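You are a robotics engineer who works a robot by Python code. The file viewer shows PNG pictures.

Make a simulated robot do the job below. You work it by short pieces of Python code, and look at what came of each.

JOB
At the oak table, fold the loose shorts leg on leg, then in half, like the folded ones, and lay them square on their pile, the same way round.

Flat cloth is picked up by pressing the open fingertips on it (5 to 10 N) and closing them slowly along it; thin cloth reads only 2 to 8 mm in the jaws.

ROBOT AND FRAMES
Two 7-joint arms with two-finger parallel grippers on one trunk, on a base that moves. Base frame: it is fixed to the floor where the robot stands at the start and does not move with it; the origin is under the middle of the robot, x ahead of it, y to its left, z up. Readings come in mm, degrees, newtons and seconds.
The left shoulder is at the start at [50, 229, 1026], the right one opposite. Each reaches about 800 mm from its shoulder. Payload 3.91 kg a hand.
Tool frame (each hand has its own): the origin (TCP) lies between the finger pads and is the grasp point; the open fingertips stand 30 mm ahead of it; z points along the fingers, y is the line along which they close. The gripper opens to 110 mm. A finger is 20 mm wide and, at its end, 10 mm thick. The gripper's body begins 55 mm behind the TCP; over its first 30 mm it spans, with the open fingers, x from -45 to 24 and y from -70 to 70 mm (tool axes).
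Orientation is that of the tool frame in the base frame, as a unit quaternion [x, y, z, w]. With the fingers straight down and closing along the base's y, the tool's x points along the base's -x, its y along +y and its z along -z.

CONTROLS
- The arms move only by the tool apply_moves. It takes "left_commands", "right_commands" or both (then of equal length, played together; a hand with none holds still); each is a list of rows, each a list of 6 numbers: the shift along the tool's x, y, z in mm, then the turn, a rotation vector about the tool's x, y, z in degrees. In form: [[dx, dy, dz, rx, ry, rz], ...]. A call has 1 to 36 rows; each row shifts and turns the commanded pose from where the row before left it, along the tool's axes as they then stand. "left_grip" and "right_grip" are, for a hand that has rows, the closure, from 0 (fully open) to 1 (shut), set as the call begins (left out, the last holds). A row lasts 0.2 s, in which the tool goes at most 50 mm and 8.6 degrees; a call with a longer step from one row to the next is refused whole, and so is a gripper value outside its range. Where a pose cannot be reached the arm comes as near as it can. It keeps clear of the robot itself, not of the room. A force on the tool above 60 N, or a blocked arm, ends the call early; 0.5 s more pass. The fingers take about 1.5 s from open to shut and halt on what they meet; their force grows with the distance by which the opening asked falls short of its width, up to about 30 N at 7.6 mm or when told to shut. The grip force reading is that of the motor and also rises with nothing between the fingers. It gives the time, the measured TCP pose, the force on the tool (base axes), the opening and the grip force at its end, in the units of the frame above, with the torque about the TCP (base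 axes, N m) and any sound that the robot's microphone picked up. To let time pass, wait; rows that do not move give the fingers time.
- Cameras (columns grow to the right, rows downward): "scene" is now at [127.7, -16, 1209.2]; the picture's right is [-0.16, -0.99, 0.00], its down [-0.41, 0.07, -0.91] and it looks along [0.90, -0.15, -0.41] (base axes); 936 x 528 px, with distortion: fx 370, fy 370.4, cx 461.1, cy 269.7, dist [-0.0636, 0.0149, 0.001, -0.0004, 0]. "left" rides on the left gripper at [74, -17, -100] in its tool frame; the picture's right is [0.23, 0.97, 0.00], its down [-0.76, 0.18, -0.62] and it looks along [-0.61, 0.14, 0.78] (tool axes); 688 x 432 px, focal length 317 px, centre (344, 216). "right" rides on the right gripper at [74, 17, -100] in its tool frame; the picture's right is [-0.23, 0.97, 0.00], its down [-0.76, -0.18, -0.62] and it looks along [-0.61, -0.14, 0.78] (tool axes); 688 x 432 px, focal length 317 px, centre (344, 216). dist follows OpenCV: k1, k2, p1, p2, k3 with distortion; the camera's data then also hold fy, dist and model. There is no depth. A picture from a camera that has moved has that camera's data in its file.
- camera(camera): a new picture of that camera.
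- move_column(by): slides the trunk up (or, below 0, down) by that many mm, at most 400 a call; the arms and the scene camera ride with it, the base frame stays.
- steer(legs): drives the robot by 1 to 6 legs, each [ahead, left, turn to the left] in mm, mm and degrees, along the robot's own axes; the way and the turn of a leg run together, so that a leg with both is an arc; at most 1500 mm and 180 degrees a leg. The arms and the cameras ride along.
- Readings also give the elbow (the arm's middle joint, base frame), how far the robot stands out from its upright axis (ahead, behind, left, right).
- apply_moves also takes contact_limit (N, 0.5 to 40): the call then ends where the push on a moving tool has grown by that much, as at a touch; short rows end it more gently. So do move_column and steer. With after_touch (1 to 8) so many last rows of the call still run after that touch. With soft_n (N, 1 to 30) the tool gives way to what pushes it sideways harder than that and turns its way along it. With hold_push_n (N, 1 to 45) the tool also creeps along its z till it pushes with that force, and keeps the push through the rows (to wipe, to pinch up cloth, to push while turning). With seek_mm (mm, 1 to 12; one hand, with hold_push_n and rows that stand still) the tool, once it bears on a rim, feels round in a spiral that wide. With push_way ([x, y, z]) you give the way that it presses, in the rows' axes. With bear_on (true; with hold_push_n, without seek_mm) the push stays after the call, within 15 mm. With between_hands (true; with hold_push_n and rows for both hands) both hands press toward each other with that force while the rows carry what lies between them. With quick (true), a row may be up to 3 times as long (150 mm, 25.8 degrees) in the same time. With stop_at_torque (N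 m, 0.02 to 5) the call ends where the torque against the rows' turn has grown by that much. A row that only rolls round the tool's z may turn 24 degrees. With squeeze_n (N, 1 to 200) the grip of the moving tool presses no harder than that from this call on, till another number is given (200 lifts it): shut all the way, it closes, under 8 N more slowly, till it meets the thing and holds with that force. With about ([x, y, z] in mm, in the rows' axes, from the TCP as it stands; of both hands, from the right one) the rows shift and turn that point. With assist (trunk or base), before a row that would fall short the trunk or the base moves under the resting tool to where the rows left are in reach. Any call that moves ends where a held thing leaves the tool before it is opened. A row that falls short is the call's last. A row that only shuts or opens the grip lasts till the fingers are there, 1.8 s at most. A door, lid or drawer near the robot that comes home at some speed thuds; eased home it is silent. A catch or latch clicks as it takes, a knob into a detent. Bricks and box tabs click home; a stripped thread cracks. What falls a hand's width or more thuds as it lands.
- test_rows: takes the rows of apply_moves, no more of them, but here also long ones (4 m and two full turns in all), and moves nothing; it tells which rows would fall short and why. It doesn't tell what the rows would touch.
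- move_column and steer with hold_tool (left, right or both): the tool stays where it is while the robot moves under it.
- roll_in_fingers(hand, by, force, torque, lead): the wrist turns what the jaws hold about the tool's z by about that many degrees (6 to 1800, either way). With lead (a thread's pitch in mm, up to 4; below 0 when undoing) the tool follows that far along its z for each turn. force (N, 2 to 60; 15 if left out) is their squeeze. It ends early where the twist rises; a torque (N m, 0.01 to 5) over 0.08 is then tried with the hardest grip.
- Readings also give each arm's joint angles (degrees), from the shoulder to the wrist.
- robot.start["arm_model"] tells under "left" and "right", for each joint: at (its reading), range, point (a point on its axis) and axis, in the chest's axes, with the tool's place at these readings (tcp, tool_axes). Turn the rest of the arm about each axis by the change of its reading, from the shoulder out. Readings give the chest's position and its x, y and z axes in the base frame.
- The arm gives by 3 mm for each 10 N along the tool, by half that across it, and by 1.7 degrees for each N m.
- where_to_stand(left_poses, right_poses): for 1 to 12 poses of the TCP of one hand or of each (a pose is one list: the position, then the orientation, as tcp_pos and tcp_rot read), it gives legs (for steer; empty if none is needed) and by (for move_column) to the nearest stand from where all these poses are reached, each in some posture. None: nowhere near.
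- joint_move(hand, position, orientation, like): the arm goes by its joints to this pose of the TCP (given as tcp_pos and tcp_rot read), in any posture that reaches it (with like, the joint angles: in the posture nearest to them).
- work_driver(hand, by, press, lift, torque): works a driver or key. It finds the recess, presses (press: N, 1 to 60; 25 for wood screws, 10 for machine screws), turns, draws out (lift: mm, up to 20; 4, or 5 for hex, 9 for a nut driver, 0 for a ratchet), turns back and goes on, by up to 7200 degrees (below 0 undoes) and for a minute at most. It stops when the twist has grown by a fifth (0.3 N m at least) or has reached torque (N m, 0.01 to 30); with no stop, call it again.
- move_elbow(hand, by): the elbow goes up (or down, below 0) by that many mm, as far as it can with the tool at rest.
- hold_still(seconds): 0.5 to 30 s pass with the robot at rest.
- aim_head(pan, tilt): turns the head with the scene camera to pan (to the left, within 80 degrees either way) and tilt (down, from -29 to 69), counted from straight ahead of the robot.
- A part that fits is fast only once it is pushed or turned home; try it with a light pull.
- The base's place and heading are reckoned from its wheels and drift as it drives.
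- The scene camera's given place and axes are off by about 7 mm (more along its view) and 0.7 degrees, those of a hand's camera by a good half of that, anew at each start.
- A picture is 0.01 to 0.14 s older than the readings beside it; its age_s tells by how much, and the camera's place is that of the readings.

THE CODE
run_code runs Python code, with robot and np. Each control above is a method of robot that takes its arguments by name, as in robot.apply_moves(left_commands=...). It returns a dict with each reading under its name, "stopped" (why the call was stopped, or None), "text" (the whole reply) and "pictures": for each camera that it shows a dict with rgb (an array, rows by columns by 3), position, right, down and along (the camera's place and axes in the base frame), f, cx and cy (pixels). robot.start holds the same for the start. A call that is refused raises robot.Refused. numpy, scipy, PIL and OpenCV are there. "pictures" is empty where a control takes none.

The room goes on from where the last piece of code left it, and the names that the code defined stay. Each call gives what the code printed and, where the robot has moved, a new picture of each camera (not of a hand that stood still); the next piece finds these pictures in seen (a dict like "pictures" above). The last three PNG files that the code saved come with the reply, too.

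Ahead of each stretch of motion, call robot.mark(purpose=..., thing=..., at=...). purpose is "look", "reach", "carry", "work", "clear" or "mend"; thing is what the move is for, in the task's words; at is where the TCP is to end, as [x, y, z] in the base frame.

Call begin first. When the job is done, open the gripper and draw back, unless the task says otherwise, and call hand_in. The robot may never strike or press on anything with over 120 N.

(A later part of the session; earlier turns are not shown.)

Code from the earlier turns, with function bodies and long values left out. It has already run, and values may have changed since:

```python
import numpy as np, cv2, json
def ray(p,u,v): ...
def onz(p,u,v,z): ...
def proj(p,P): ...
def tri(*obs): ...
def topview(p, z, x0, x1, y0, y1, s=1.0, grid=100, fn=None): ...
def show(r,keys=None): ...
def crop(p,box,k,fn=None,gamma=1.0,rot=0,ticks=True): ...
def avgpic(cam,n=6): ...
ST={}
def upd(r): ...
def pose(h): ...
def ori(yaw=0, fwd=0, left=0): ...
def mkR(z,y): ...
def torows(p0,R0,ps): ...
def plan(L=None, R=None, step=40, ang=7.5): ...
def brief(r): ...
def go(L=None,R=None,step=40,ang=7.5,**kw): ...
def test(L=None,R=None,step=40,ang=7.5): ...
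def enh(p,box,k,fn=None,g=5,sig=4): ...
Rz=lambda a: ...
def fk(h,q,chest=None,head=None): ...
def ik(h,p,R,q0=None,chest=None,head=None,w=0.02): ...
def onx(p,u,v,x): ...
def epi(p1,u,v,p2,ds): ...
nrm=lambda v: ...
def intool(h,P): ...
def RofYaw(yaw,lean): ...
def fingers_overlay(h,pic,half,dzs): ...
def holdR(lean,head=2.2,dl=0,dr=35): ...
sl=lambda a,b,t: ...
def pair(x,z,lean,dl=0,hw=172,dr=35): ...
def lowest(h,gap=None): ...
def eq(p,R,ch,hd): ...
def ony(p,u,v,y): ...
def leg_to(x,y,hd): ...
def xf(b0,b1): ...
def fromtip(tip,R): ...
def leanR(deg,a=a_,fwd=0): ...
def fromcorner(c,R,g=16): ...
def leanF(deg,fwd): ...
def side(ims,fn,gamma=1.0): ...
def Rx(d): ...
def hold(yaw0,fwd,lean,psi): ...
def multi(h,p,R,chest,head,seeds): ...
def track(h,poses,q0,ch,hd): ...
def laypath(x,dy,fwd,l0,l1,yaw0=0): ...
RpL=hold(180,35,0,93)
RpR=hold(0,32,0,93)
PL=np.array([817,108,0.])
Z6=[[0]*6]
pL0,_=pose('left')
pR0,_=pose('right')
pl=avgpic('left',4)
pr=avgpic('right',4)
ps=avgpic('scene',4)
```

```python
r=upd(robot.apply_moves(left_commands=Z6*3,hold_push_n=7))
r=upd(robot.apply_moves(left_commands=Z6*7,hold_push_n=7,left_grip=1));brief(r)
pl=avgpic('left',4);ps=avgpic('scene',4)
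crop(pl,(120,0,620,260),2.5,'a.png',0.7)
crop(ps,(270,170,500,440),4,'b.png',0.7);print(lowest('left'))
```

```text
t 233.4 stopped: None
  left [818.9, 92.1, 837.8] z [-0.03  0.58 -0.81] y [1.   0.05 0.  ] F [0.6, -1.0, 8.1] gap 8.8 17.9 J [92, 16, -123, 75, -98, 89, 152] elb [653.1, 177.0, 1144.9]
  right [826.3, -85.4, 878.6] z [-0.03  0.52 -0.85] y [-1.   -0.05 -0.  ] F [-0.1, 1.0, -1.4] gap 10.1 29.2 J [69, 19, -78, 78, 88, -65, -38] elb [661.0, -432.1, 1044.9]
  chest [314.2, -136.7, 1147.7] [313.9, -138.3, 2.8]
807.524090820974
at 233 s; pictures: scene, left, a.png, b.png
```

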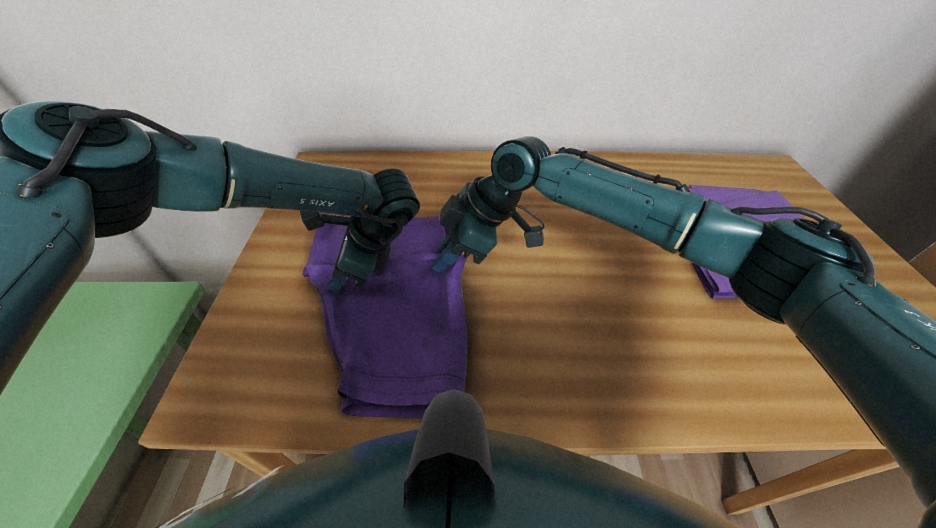

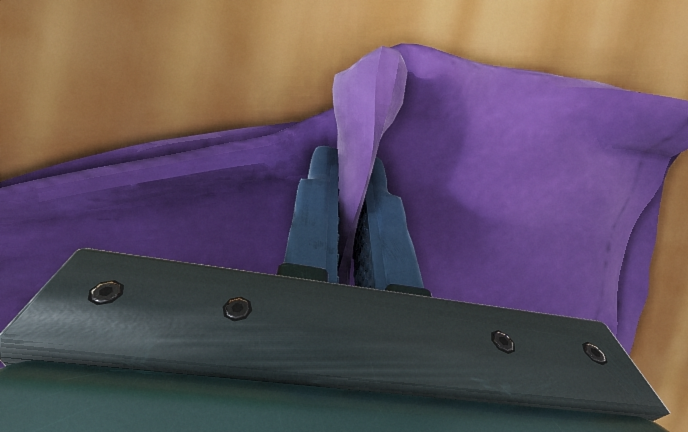

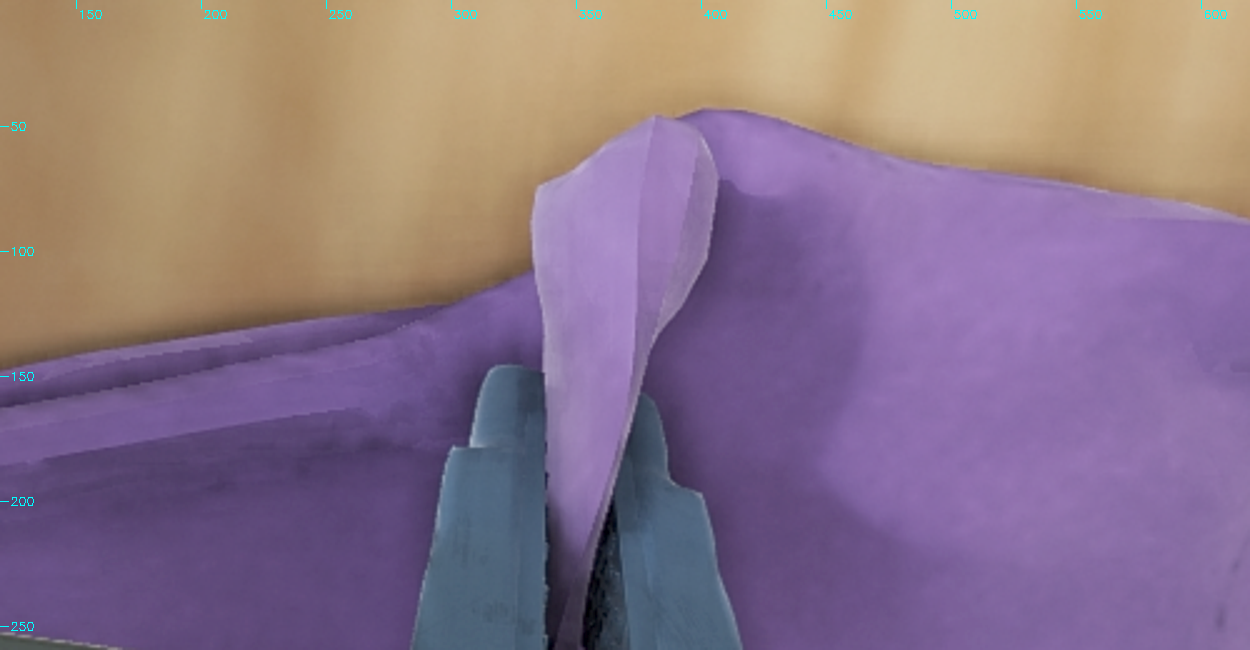

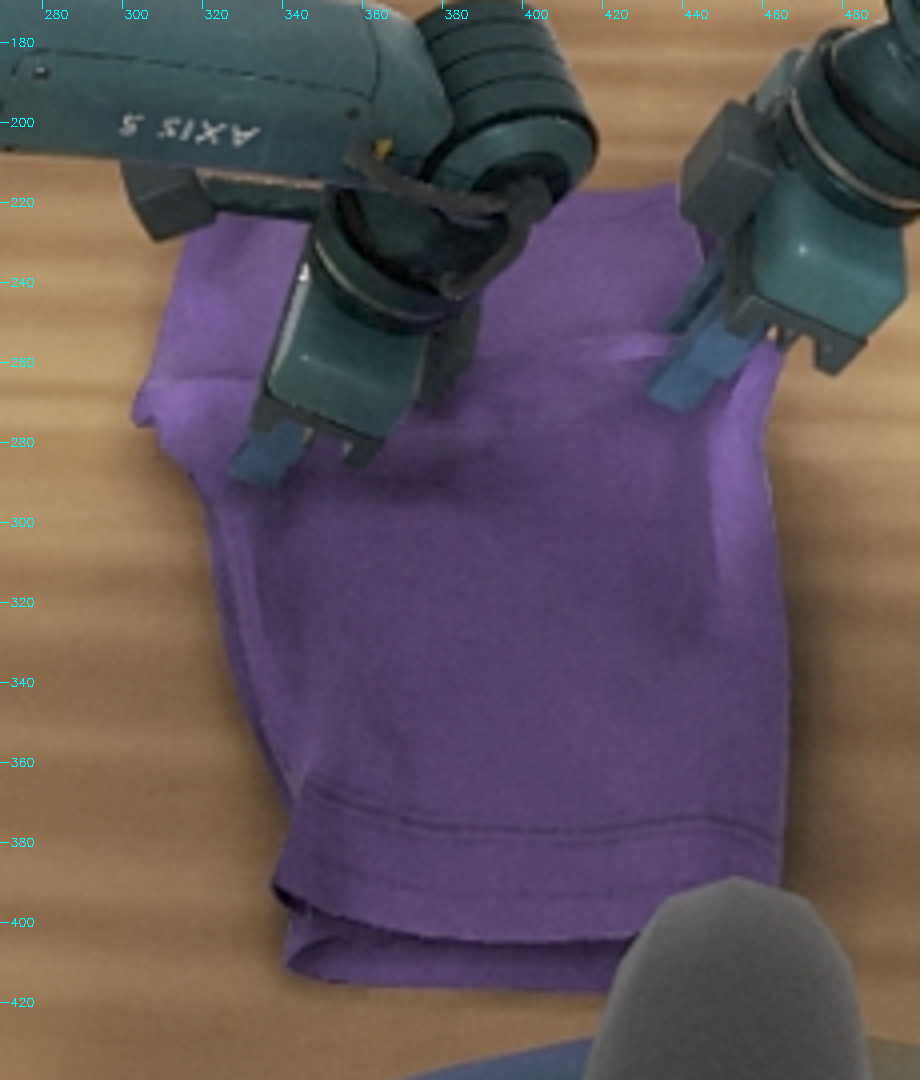

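```python
r=robot.camera(camera='left');print(r['text'][:900])
print(pose('left')[0],pose('right')[0],ST['left_finger_gap'],ST['left_finger_force'])
print('left ridge end',tri((pl,382,46),(ps,303,272)),tri((pl,375,90),(ps,312,264.5)))
for uv in [(382,46),(375,90),(372,150),(355,230)]:
    print(uv,onx(pl,*uv,824).round())
pr=avgpic('right',4)
for uv in [(345,205),(348,235),(345,185)]:
    print(uv,[onz(pr,*uv,z).round() for z in (870,880)])
print('right ridge',tri((pr,352,192),(ps,462,254)))
```

```text
taken
[818.9  92.1 837.8] [826.3 -85.4 878.6] 8.8 17.9
left ridge end (array([817.7, 152.7, 840.6]), [1.9, 1.9]) (array([816. , 129.4, 861.3]), [1.0, 1.0])
(382, 46) [824. 178. 795.]
(375, 90) [824. 151. 807.]
(372, 150) [824. 117. 837.]
(355, 230) [824.  84. 842.]
(345, 205) [array([827., -65., 870.]), array([825., -89., 880.])]
(348, 235) [array([832., -17., 870.]), array([829., -50., 880.])]
(345, 185) [array([824., -86., 870.]), array([ 823., -107.,  880.])]
right ridge (array([ 821.9, -113.3,  887.9]), [2.3, 2.3])
at 233 s; pictures: none, as the robot has not moved
```

```python
tL=np.array([818,110,0.]);tR=np.array([826,-71,0.])
robot.mark(purpose='work',thing='loose shorts',at=fromtip(tL+[0,0,1078],RpL)[0].round().tolist())
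go(L=[fromtip(tL+[0,0,852],RpL),fromtip(tL+[0,0,1078],RpL)],R=[fromtip(tR+[0,0,864],RpR),fromtip(tR+[0,0,1090],RpR)],step=[13,22])
ps=avgpic('scene',4);pl=avgpic('left',4);pr=avgpic('right',4)
crop(ps,(220,40,560,400),3,'b.png',0.7);
```

```text
t 236.7 stopped: None
  left [818.9, 94.7, 1098.5] z [-0.03  0.57 -0.82] y [ 1.    0.05 -0.  ] F [-0.1, -0.8, -1.9] gap 7.7 15.9 J [122, 19, -120, 79, -79, 106, 138] elb [607.3, 190.0, 1298.0]
  right [827.9, -85.6, 1114.3] z [-0.03  0.53 -0.85] y [-1.   -0.06 -0.  ] F [-0.3, 0.8, -2.0] gap 10.1 29.0 J [91, 17, -67, 76, 101, -85, -29] elb [681.0, -418.1, 1159.9]
  chest [315.1, -136.3, 1147.0] [313.9, -138.3, 2.8]
at 237 s; pictures: scene, right, left, b.png
```

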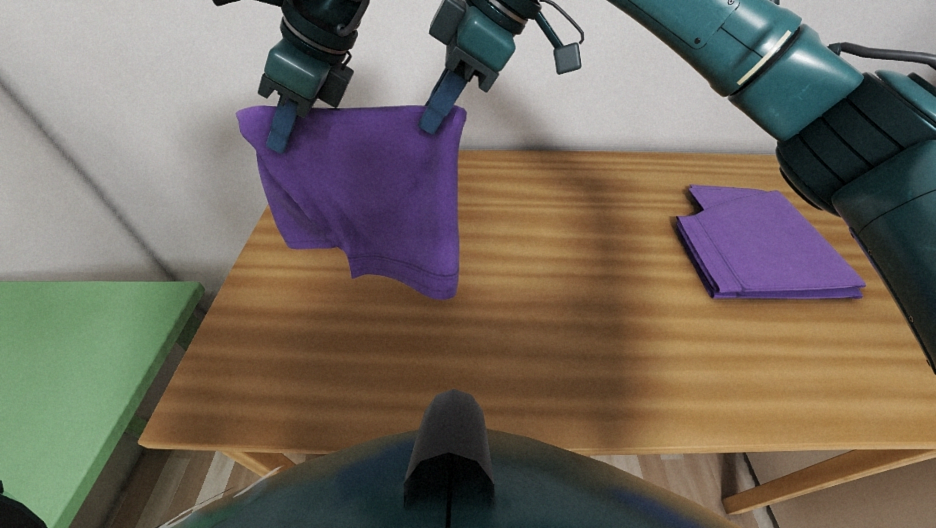

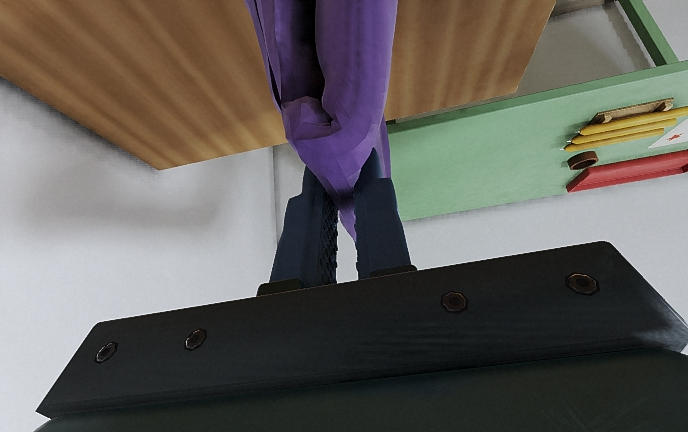

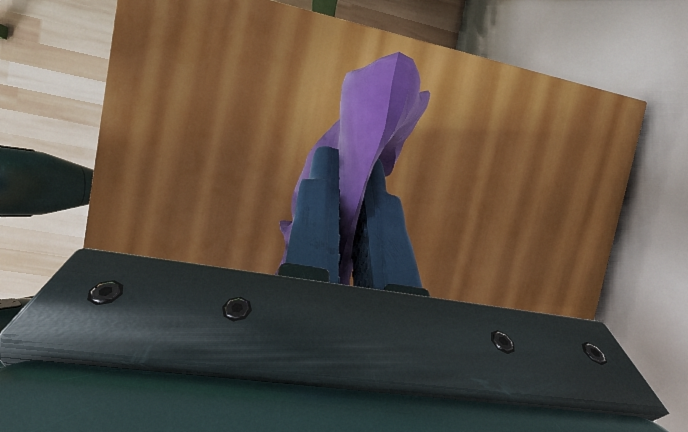

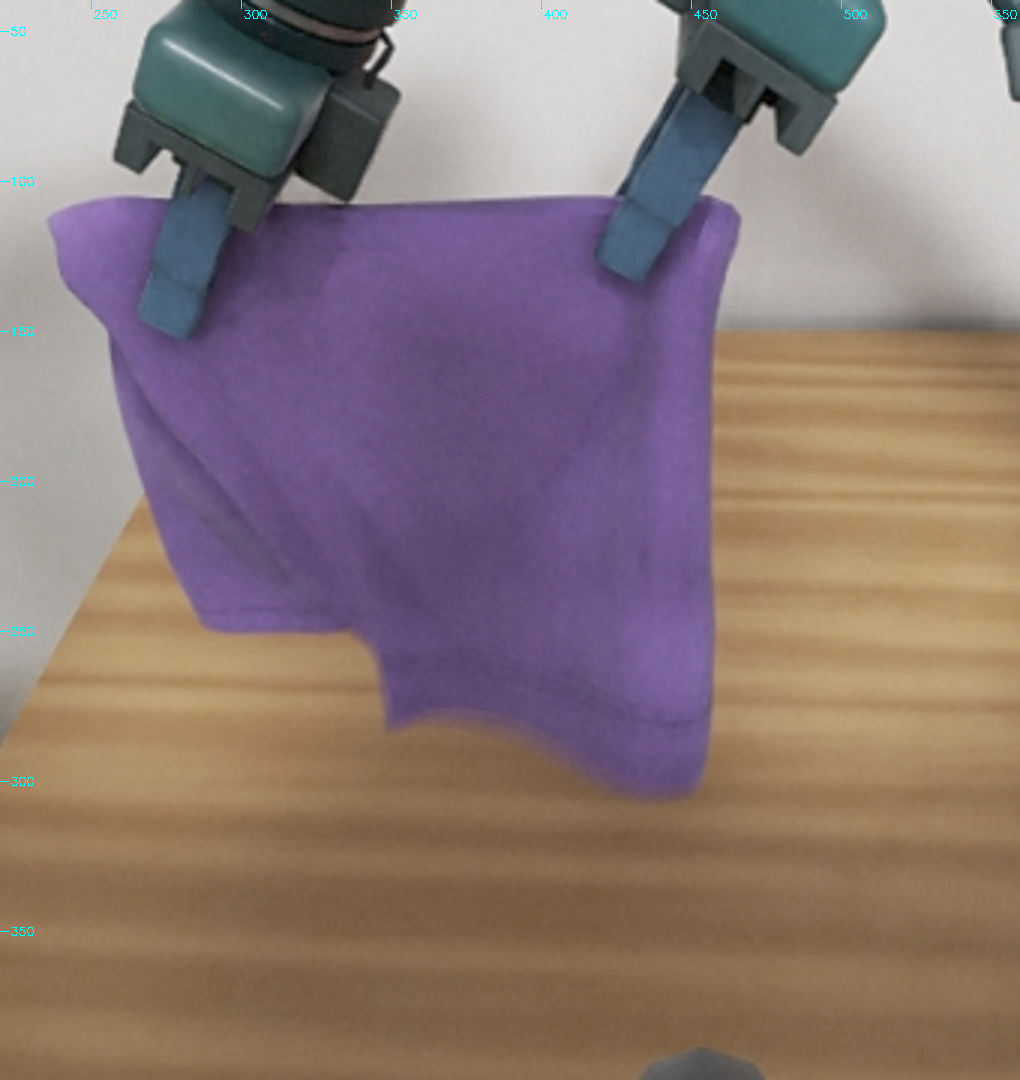

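```python
for n,uv,x in [('ridge L end',(236,113),818),('ridge at L',(290,106.5),820),('ridge mid',(370,107),822),('ridge at R',(440,105),826),('ridge R end',(466,111),828),('hem outer',(288,249),830),('waist outer',(349,283),800),('waist mid',(390,284),805),('waist low',(435,305),805),('waist centre',(454,303),805),('edge',(457,200),815)]:
    print(n,onx(ps,*uv,x).round())
print(fromtip((0,0,0),RpL)[0],[ (pose(h)[0]+pose(h)[1].apply([0,0,30])).round(1) for h in('left','right')])
print(tri((pl,429,92),(ps,288,249)),tri((pl,280,222),(ps,349,283)))
pPile=ps
topview(ps,845,760,1140,-850,-450,2.5,50,'b.png');
for uv in [(713,297),(717,292),(675,217),(689,185),(778,191),(864,287),(860,298)]:
    print(uv,onz(ps,*uv,845).round(),onz(ps,*uv,835).round())
```

```text
ridge L end [ 818.  144. 1110.]
ridge at L [ 820.   78. 1116.]
ridge mid [ 822.  -11. 1115.]
ridge at R [ 826.  -88. 1117.]
ridge R end [ 828. -116. 1110.]
hem outer [830. 167. 880.]
waist outer [800.  69. 837.]
waist mid [805.   3. 833.]
waist low [805. -67. 781.]
waist centre [ 805. -100.  789.]
edge [ 815. -106.  997.]
[  0.90056014 -17.18371109  24.57456133] [array([ 818. ,  111.8, 1073.8]), array([ 827.1,  -69.8, 1088.8])]
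(array([956.3, 276. , 747.8]), [13.2, 13.2]) (array([783.4,  58. , 858.7]), [1.5, 1.5])
(713, 297) [ 793. -508.  845.] [ 802. -517.  835.]
(717, 292) [ 804. -519.  845.] [ 812. -528.  835.]
(675, 217) [ 987. -513.  845.] [1000. -522.  835.]
(689, 185) [1097. -582.  845.] [1112. -592.  835.]
(778, 191) [1091. -774.  845.] [1105. -789.  835.]
(864, 287) [ 827. -780.  845.] [ 836. -794.  835.]
(860, 298) [ 803. -756.  845.] [ 811. -770.  835.]
at 237 s; pictures: b.png
```

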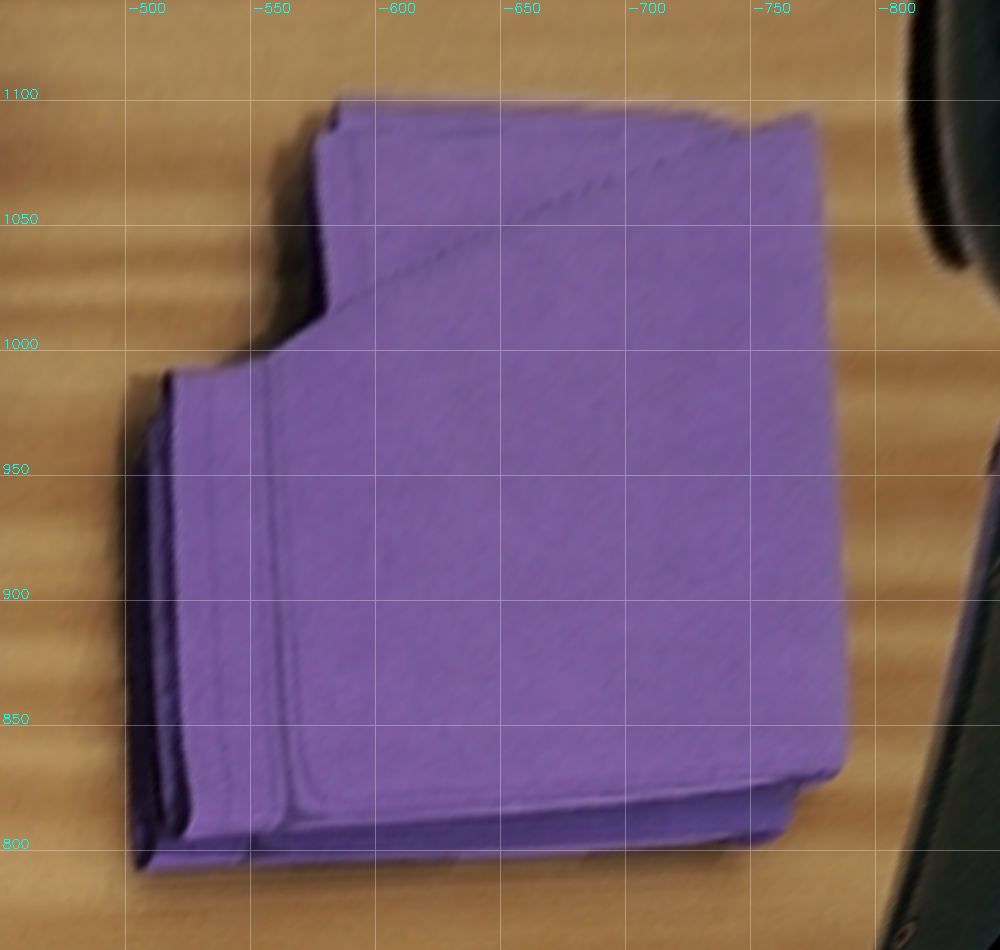

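```python
SP=182.0
def packet(c,psi,lR,lL,out=None,dz=0):
    # c: right fingertip; psi: way of the ridge from right to left hand; lR,lL: leans toward the waist side
    c=np.array(c,float);o=np.radians((lR+lL)/2 if out is None else out)
    tl=c+Rz(psi).apply([SP,14*np.sin(o),-14*np.cos(o)+dz])
    return fromtip(tl,hold(180,35,lL,psi)),fromtip(c,hold(0,32,lR,psi))
def laypk():
    return [packet((868,-550,1125),2.6,35,30),packet((870,-575,1020),2.6,37,32),packet((873,-660,940),2.6,42,37),packet((877,-751,876),2.6,48,40,70)]
for B in [(330,-530,-42),(330,-550,-42),(330,-550,-46),(330,-570,-40)]:
    ch=[B[0],B[1],1148];P=laypk()
    oL=track('left',[p[0] for p in P],[139,44,-145,87,-99,90,61],ch,B[2]);oR=track('right',[p[1] for p in P],[94,-20,-75,64,93,-54,52],ch,B[2])
    print(B,'L',[a[1] for a in oL],oL[-1][0],'R',[a[1] for a in oR],oR[0][0],'elb',[a[3] for a in oR[2:]],'wr',oR[-1][4])
B=(330,-550,-43);b0=ST['robot x, y, heading'];T=xf(B,b0)
P=[(T(*a),T(*b)) for a,b in laypk()]
cR0=pose('right')[0]+pose('right')[1].apply([0,0,30]);cR1=P[0][1][0]+P[0][1][1].apply([0,0,30]);psi1=2.6+b0[2]-B[2]
swing=[packet(cR0+(cR1-cR0)*t,93+(psi1-93)*t,35*t,30*t) for t in(0.25,0.5,0.75,1)]
print(cR1,psi1)
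allp=swing+P[1:]
c=plan([p[0] for p in allp],[p[1] for p in allp],60,12);print(len(c['left_commands']))
print(robot.test_rows(**c)['text'])
```

```text
(330, -530, -42) L [0.0, 0.0, 0.0, 10.6] [79, -2, -123, 8, -111, 82, 50] R [0.0, 0.0, 0.0, 0.0] [103, -22, -79, 54, 104, -57, 41] elb [[477, -886, 1082], [471, -874, 1045]] wr [768, -895, 1002]
(330, -550, -42) L [0.0, 0.0, 0.0, 4.1] [79, -1, -126, 8, -107, 83, 49] R [4.6, 0.0, 0.0, 0.0] [110, -22, -90, 56, 118, -48, 42] elb [[486, -900, 1115], [471, -901, 1056]] wr [767, -896, 1001]
(330, -550, -46) L [0.0, 0.0, 0.0, 0.0] [86, 8, -138, 24, -96, 84, 58] R [18.7, 7.1, 0.0, 0.0] [110, -22, -90, 60, 118, -42, 42] elb [[475, -879, 1093], [473, -863, 1058]] wr [767, -898, 1005]
(330, -570, -40) L [0.0, 0.0, 0.0, 1.4] [79, -2, -129, 8, -104, 83, 49] R [4.6, 0.0, 0.0, 0.0] [111, -22, -90, 57, 116, -47, 46] elb [[496, -919, 1119], [472, -934, 1054]] wr [767, -898, 1003]
[ 688.97482534  247.39790692 1125.        ] 48.4
14
left hand would fall short: row 14 (row 14: the arm is stretched; short by 5.0 mm and 0.0 degrees; the last pose is in reach with the trunk moved by -50.0 mm; with assist the robot looks for a place from which the rows are in reach)
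right hand would fall short: row 8 (row 8: joint 2 at its end (1 is at the shoulder); short by 8.0 mm and 1.0 degrees; another posture of the arm reaches the last pose; with assist the robot looks for a place from which the rows are in reach)
at 241 s; pictures: scene
```

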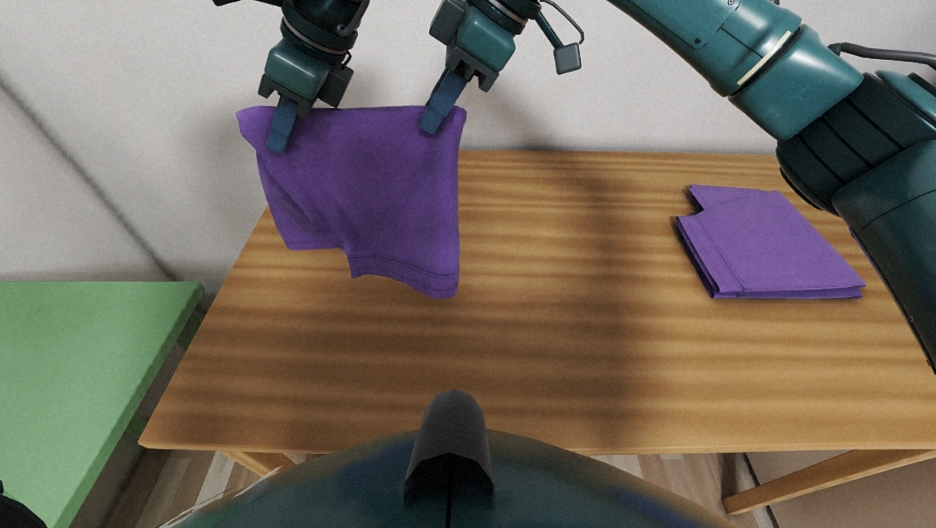

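```python
def laypk():
    return [packet((868,-552,1125),2.6,42,32),packet((870,-575,1020),2.6,42,32),packet((873,-660,940),2.6,44,34),packet((877,-751,876),2.6,48,36,70)]
B=(332,-560,-42);T=xf(B,b0)
P=[(T(*a),T(*b)) for a,b in laypk()]
cR1=P[0][1][0]+P[0][1][1].apply([0,0,30]);psi1=2.6+b0[2]-B[2]
swing=[packet(cR0+(cR1-cR0)*t,93+(psi1-93)*t,42*t,32*t) for t in(0.25,0.5,0.75,1)]
allp=swing+P[1:]
c=plan([p[0] for p in allp],[p[1] for p in allp],60,12)
txt=robot.test_rows(**c)['text'];print(txt)
if 'right hand would fall short' not in txt:
    robot.mark(purpose='carry',thing='loose shorts',at=swing[-1][1][0].round().tolist())
    go(L=[p[0] for p in swing],R=[p[1] for p in swing],step=24,ang=5,left_grip=1,right_grip=1)
    robot.mark(purpose='look',thing='floor beside the oak table',at=pose('right')[0].round().tolist())
    upd(robot.aim_head(pan=-75,tilt=55))
```

```text
every row is in reach
t 244.6 stopped: None
  left [803.6, 363.4, 1135.2] z [ 0.07  0.72 -0.69] y [ 0.62 -0.57 -0.53] F [-0.6, -0.5, -1.8] gap 7.7 15.8 J [132, 50, -131, 86, -108, 100, 58] elb [507.1, 329.0, 1281.0]
  right [691.5, 221.8, 1144.8] z [-0.06  0.78 -0.63] y [-0.54  0.5   0.67] F [0.3, 1.1, -1.7] gap 8.8 29.8 J [96, -24, -71, 56, 97, -57, 46] elb [642.9, -207.9, 1182.2]
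  chest [314.9, -136.5, 1147.3] [313.9, -138.3, 2.8]
at 246 s; pictures: scene, right, left
```

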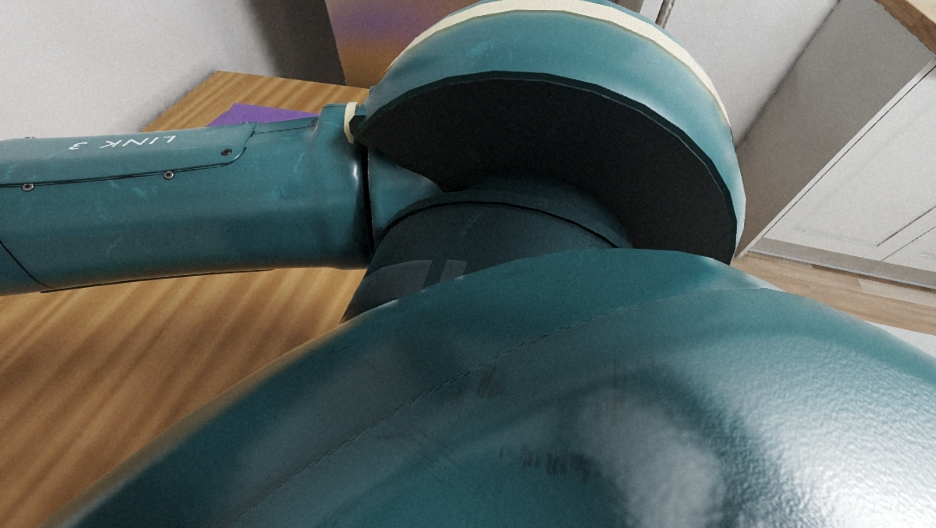

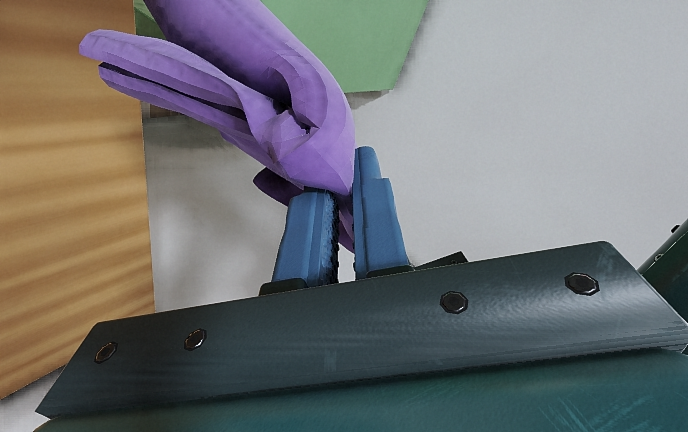

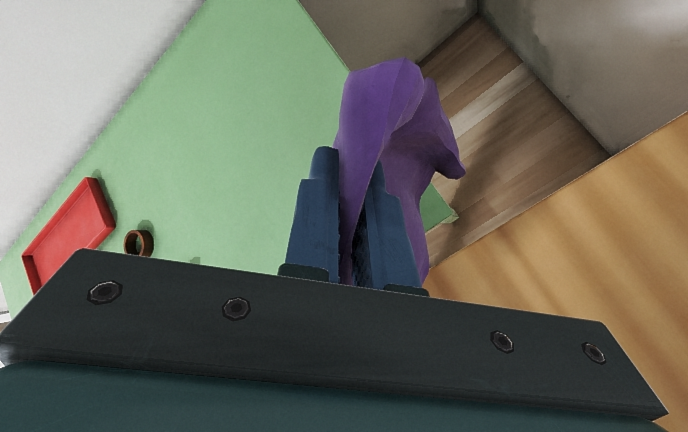

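```python
s=seen['scene'];print(s['position'],s['along'])
for uv in [(745,252),(840,275),(935,296),(870,322),(935,338)]:
    print(uv,onz(s,*uv,0).round())
print(onz(s,217,71,800).round(),onz(s,360,88,800).round())
crop(s,(700,180,936,380),4,'a.png',0.8)
pr=avgpic('right',4);crop(pr,(200,60,440,270),4.5,'c.png',0.6);
```

```text
[ 367.9 -207.9 1282.5] [ 0.177  -0.5452 -0.8194]
(745, 252) [ -552. -1555.     0.]
(840, 275) [ -962. -1556.     0.]
(935, 296) [-1343. -1566.     0.]
(870, 322) [-1022. -1332.     0.]
(935, 338) [-1257. -1334.     0.]
[1310. -953.  800.] [ 884. -978.  800.]
at 248 s; pictures: a.png, c.png
```

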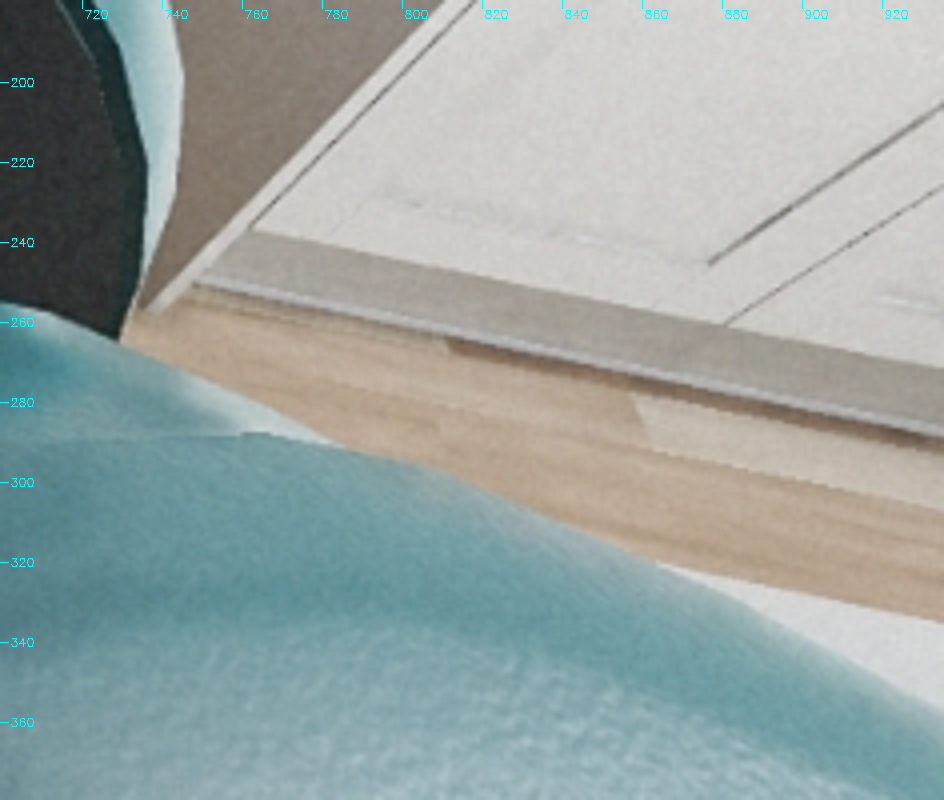

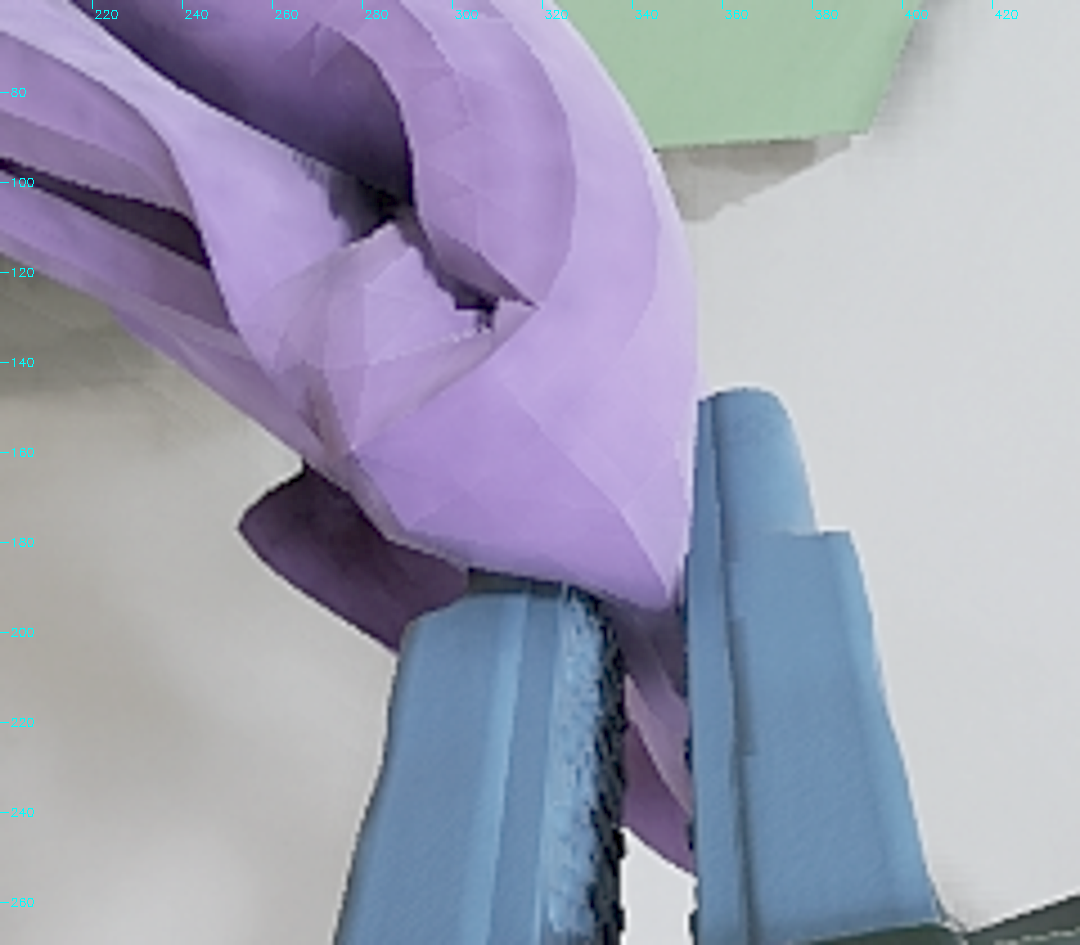

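```python
sW1=s
robot.mark(purpose='carry',thing='loose shorts',at=[868,-572,1145])
r=upd(robot.steer(legs=[leg_to(305,-350,-20)]));brief(r)
s=avgpic('scene',2);print(s['position'],s['along'])
```

```text
t 250.1 stopped: None
  left [952.7, -80.9, 1135.4] z [ 0.34  0.63 -0.7 ] y [ 0.35 -0.77 -0.53] F [-0.7, 0.1, -1.7] gap 7.7 15.7 J [132, 50, -131, 86, -108, 100, 58] elb [667.2, 3.0, 1280.8]
  right [793.4, -166.8, 1145.1] z [ 0.25  0.73 -0.63] y [-0.3   0.68  0.67] F [0.7, 0.4, -1.7] gap 8.8 30.1 J [96, -24, -71, 56, 97, -57, 46] elb [580.0, -543.9, 1182.0]
  chest [306.7, -348.8, 1147.3] [308.1, -348.0, -20.4]
[ 327.2 -435.6 1282.5] [-0.0514 -0.5711 -0.8193]
at 250 s; pictures: scene, right, left
```

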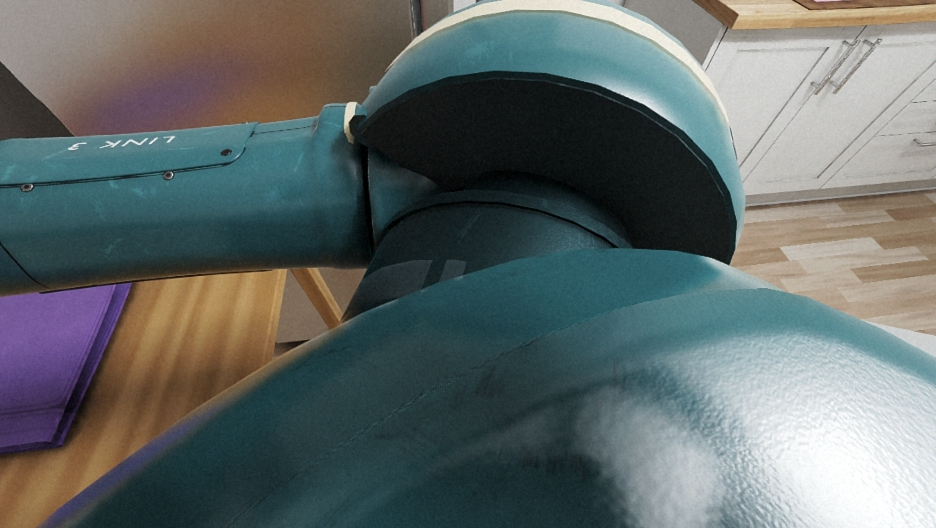

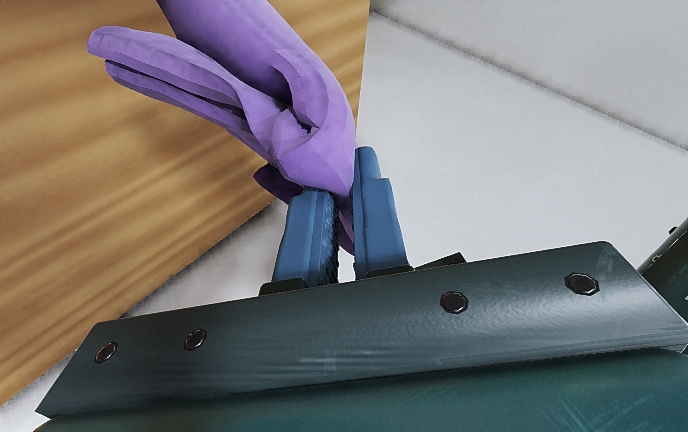

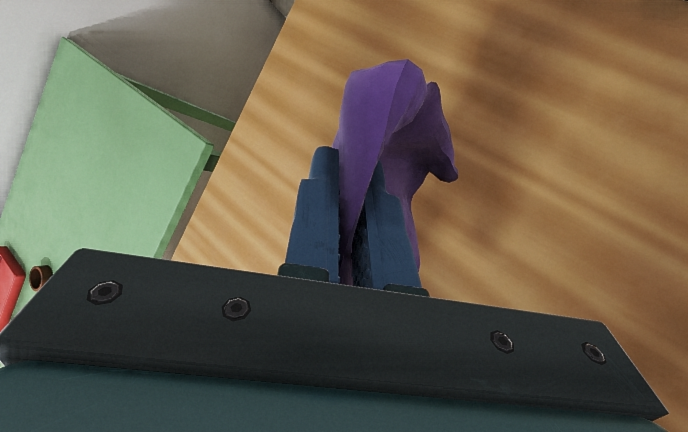

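```python
r=upd(robot.steer(legs=[leg_to(330,-560,-42)]));brief(r)
upd(robot.aim_head(pan=32,tilt=42))
ps=avgpic('scene',4);pl=avgpic('left',4);pr=avgpic('right',4)
topview(ps,845,740,1140,-860,-420,2.2,50,'b.png');
```

```text
t 253.8 stopped: None
  left [1026.3, -553.0, 1135.6] z [ 0.55  0.46 -0.69] y [ 0.04 -0.85 -0.53] F [-1.0, -0.4, -1.9] gap 7.7 15.6 J [132, 50, -131, 86, -108, 100, 58] elb [790.9, -368.2, 1281.0]
  right [846.3, -574.3, 1145.3] z [ 0.5   0.59 -0.63] y [-0.03  0.74  0.67] F [0.5, -0.4, -1.9] gap 8.4 30.5 J [96, -24, -71, 56, 97, -57, 46] elb [510.1, -845.1, 1182.3]
  chest [326.9, -564.1, 1147.4] [322.0, -560.6, -41.8]
at 257 s; pictures: scene, right, left, b.png
```

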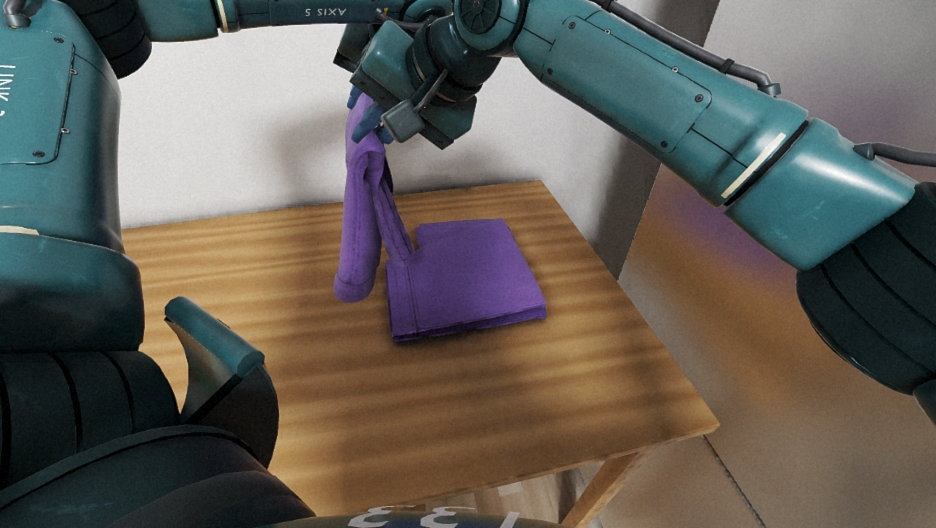

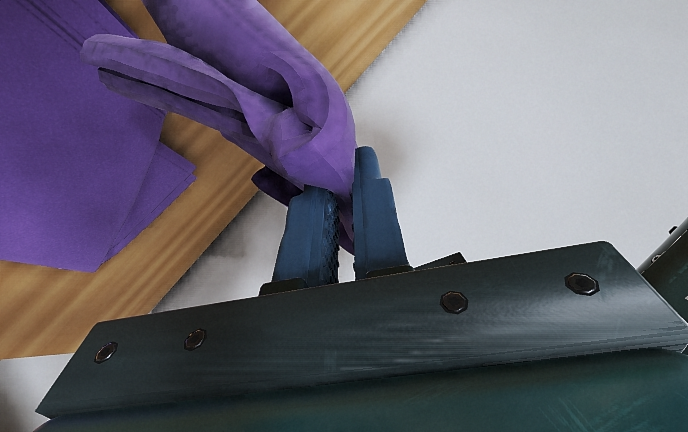

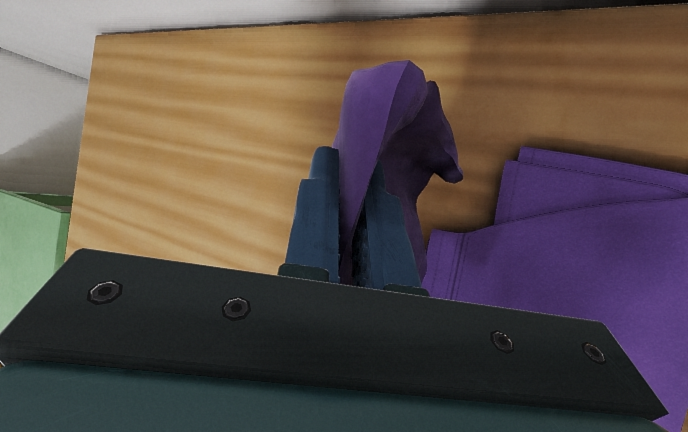

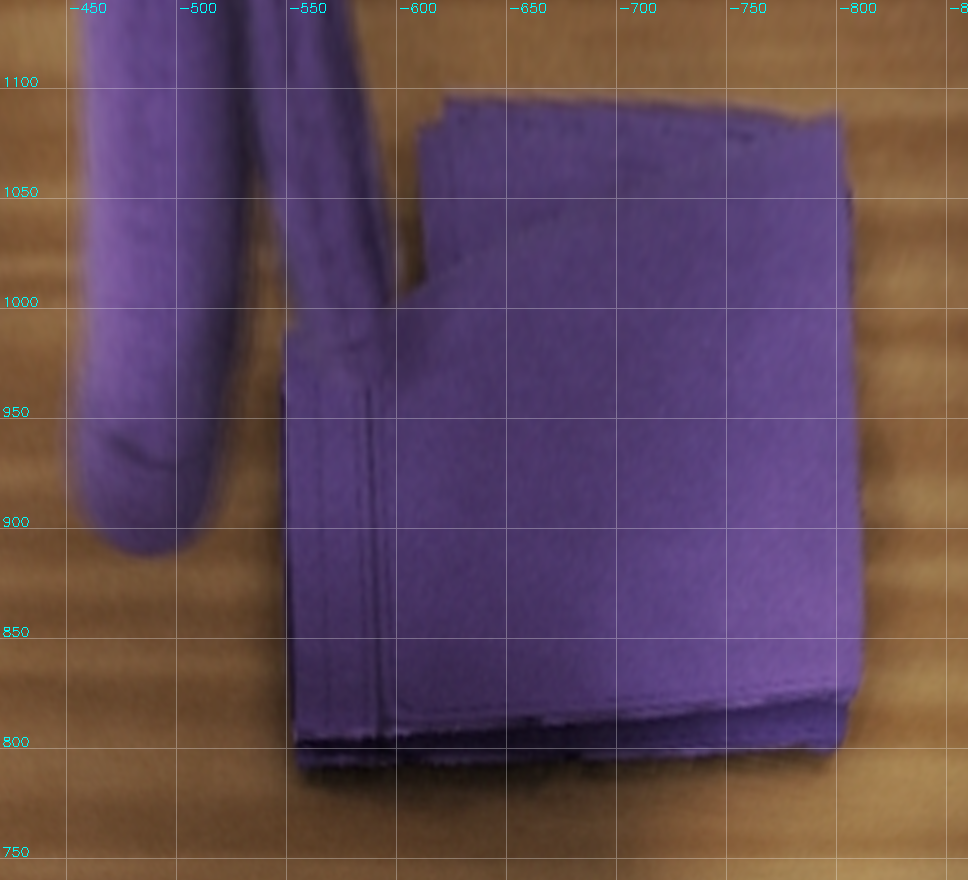

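```python
side([topview(pl,845,780,1140,-840,-460,1.8,50),topview(pr,845,780,1140,-840,-460,1.8,50)],'t.png',0.7)
crop(ps,(310,60,570,360),4,'a.png',0.7)
print('hem outer pile',tri((ps,421,224),(pl,520,147)),tri((ps,421,224),(pl,520,147),(pr,196,166)))
print('waist outer pile',tri((pl,430,231),(pr,167,113)))
print('fold far',tri((ps,502,219),(pr,95,272)))
print('notch',tri((ps,417,247),(pl,494,224),(pr,159,142)))
print('hang hem inner',tri((ps,403,262),(pr,82,50)),'hang hem outer',tri((pl,458,182),(pr,253,178)))
print(ps['position'],pl['position'],pr['position'])
```

```text
hem outer pile (array([1134.7, -622.6,  816.6]), [4.8, 4.8]) (array([1133.7, -617.2,  806.6]), [13.6, 3.5, 16.1])
waist outer pile (array([1007.8, -560.3,  830.1]), [18.8, 18.8])
fold far (array([1112.3, -809. ,  822.1]), [2.3, 2.3])
notch (array([1035.7, -611.7,  824.6]), [4.2, 1.5, 5.2])
hang hem inner (array([ 842.8, -588.9,  957.9]), [3.8, 3.8]) hang hem outer (array([1066.2, -569.6,  937.4]), [1.2, 1.2])
[ 437.3 -598.1 1301.4] [1030.9 -602.7 1250.1] [ 731.6 -596.4 1191.8]
at 257 s; pictures: t.png, a.png
```

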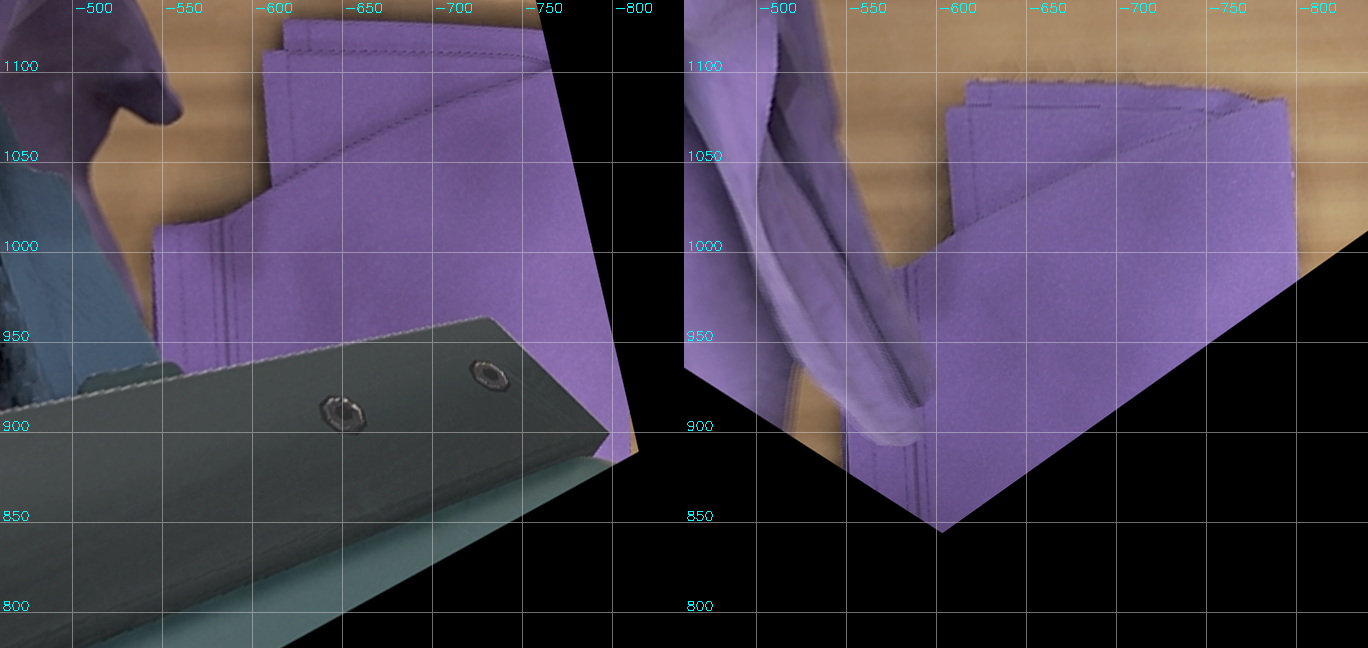

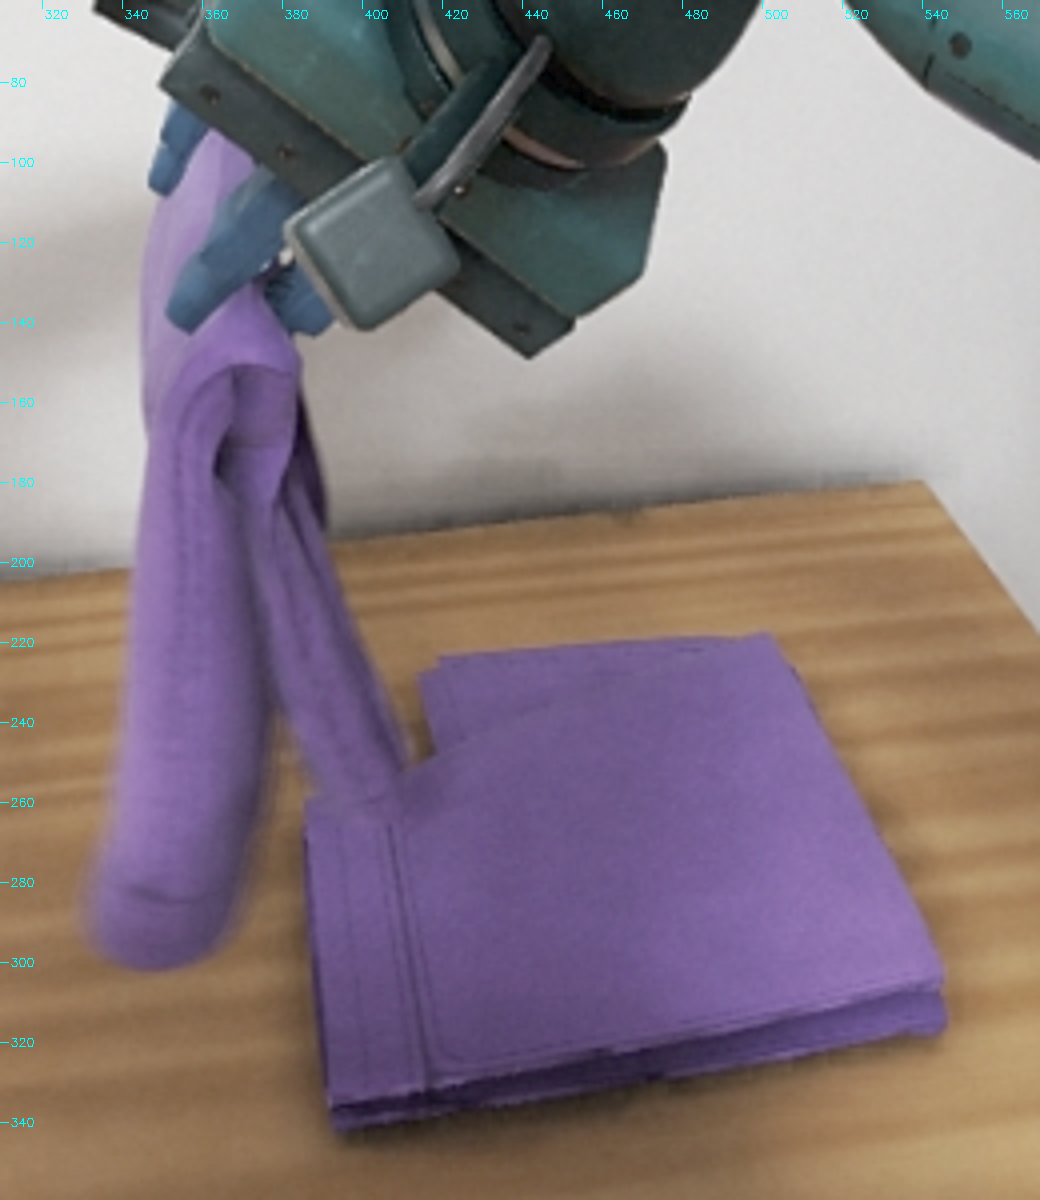

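```python
ps=avgpic('scene',3);pl=avgpic('left',3);pr=avgpic('right',3)
side([topview(p,824,790,1160,-850,-520,1.5,50) for p in (ps,pl,pr)],'t.png',0.7)
crop(pl,(320,40,540,300),4,'a.png',0.55)
crop(pr,(40,0,380,280),3.2,'c.png',0.6);
```

```text
at 258 s; pictures: t.png, a.png, c.png
```

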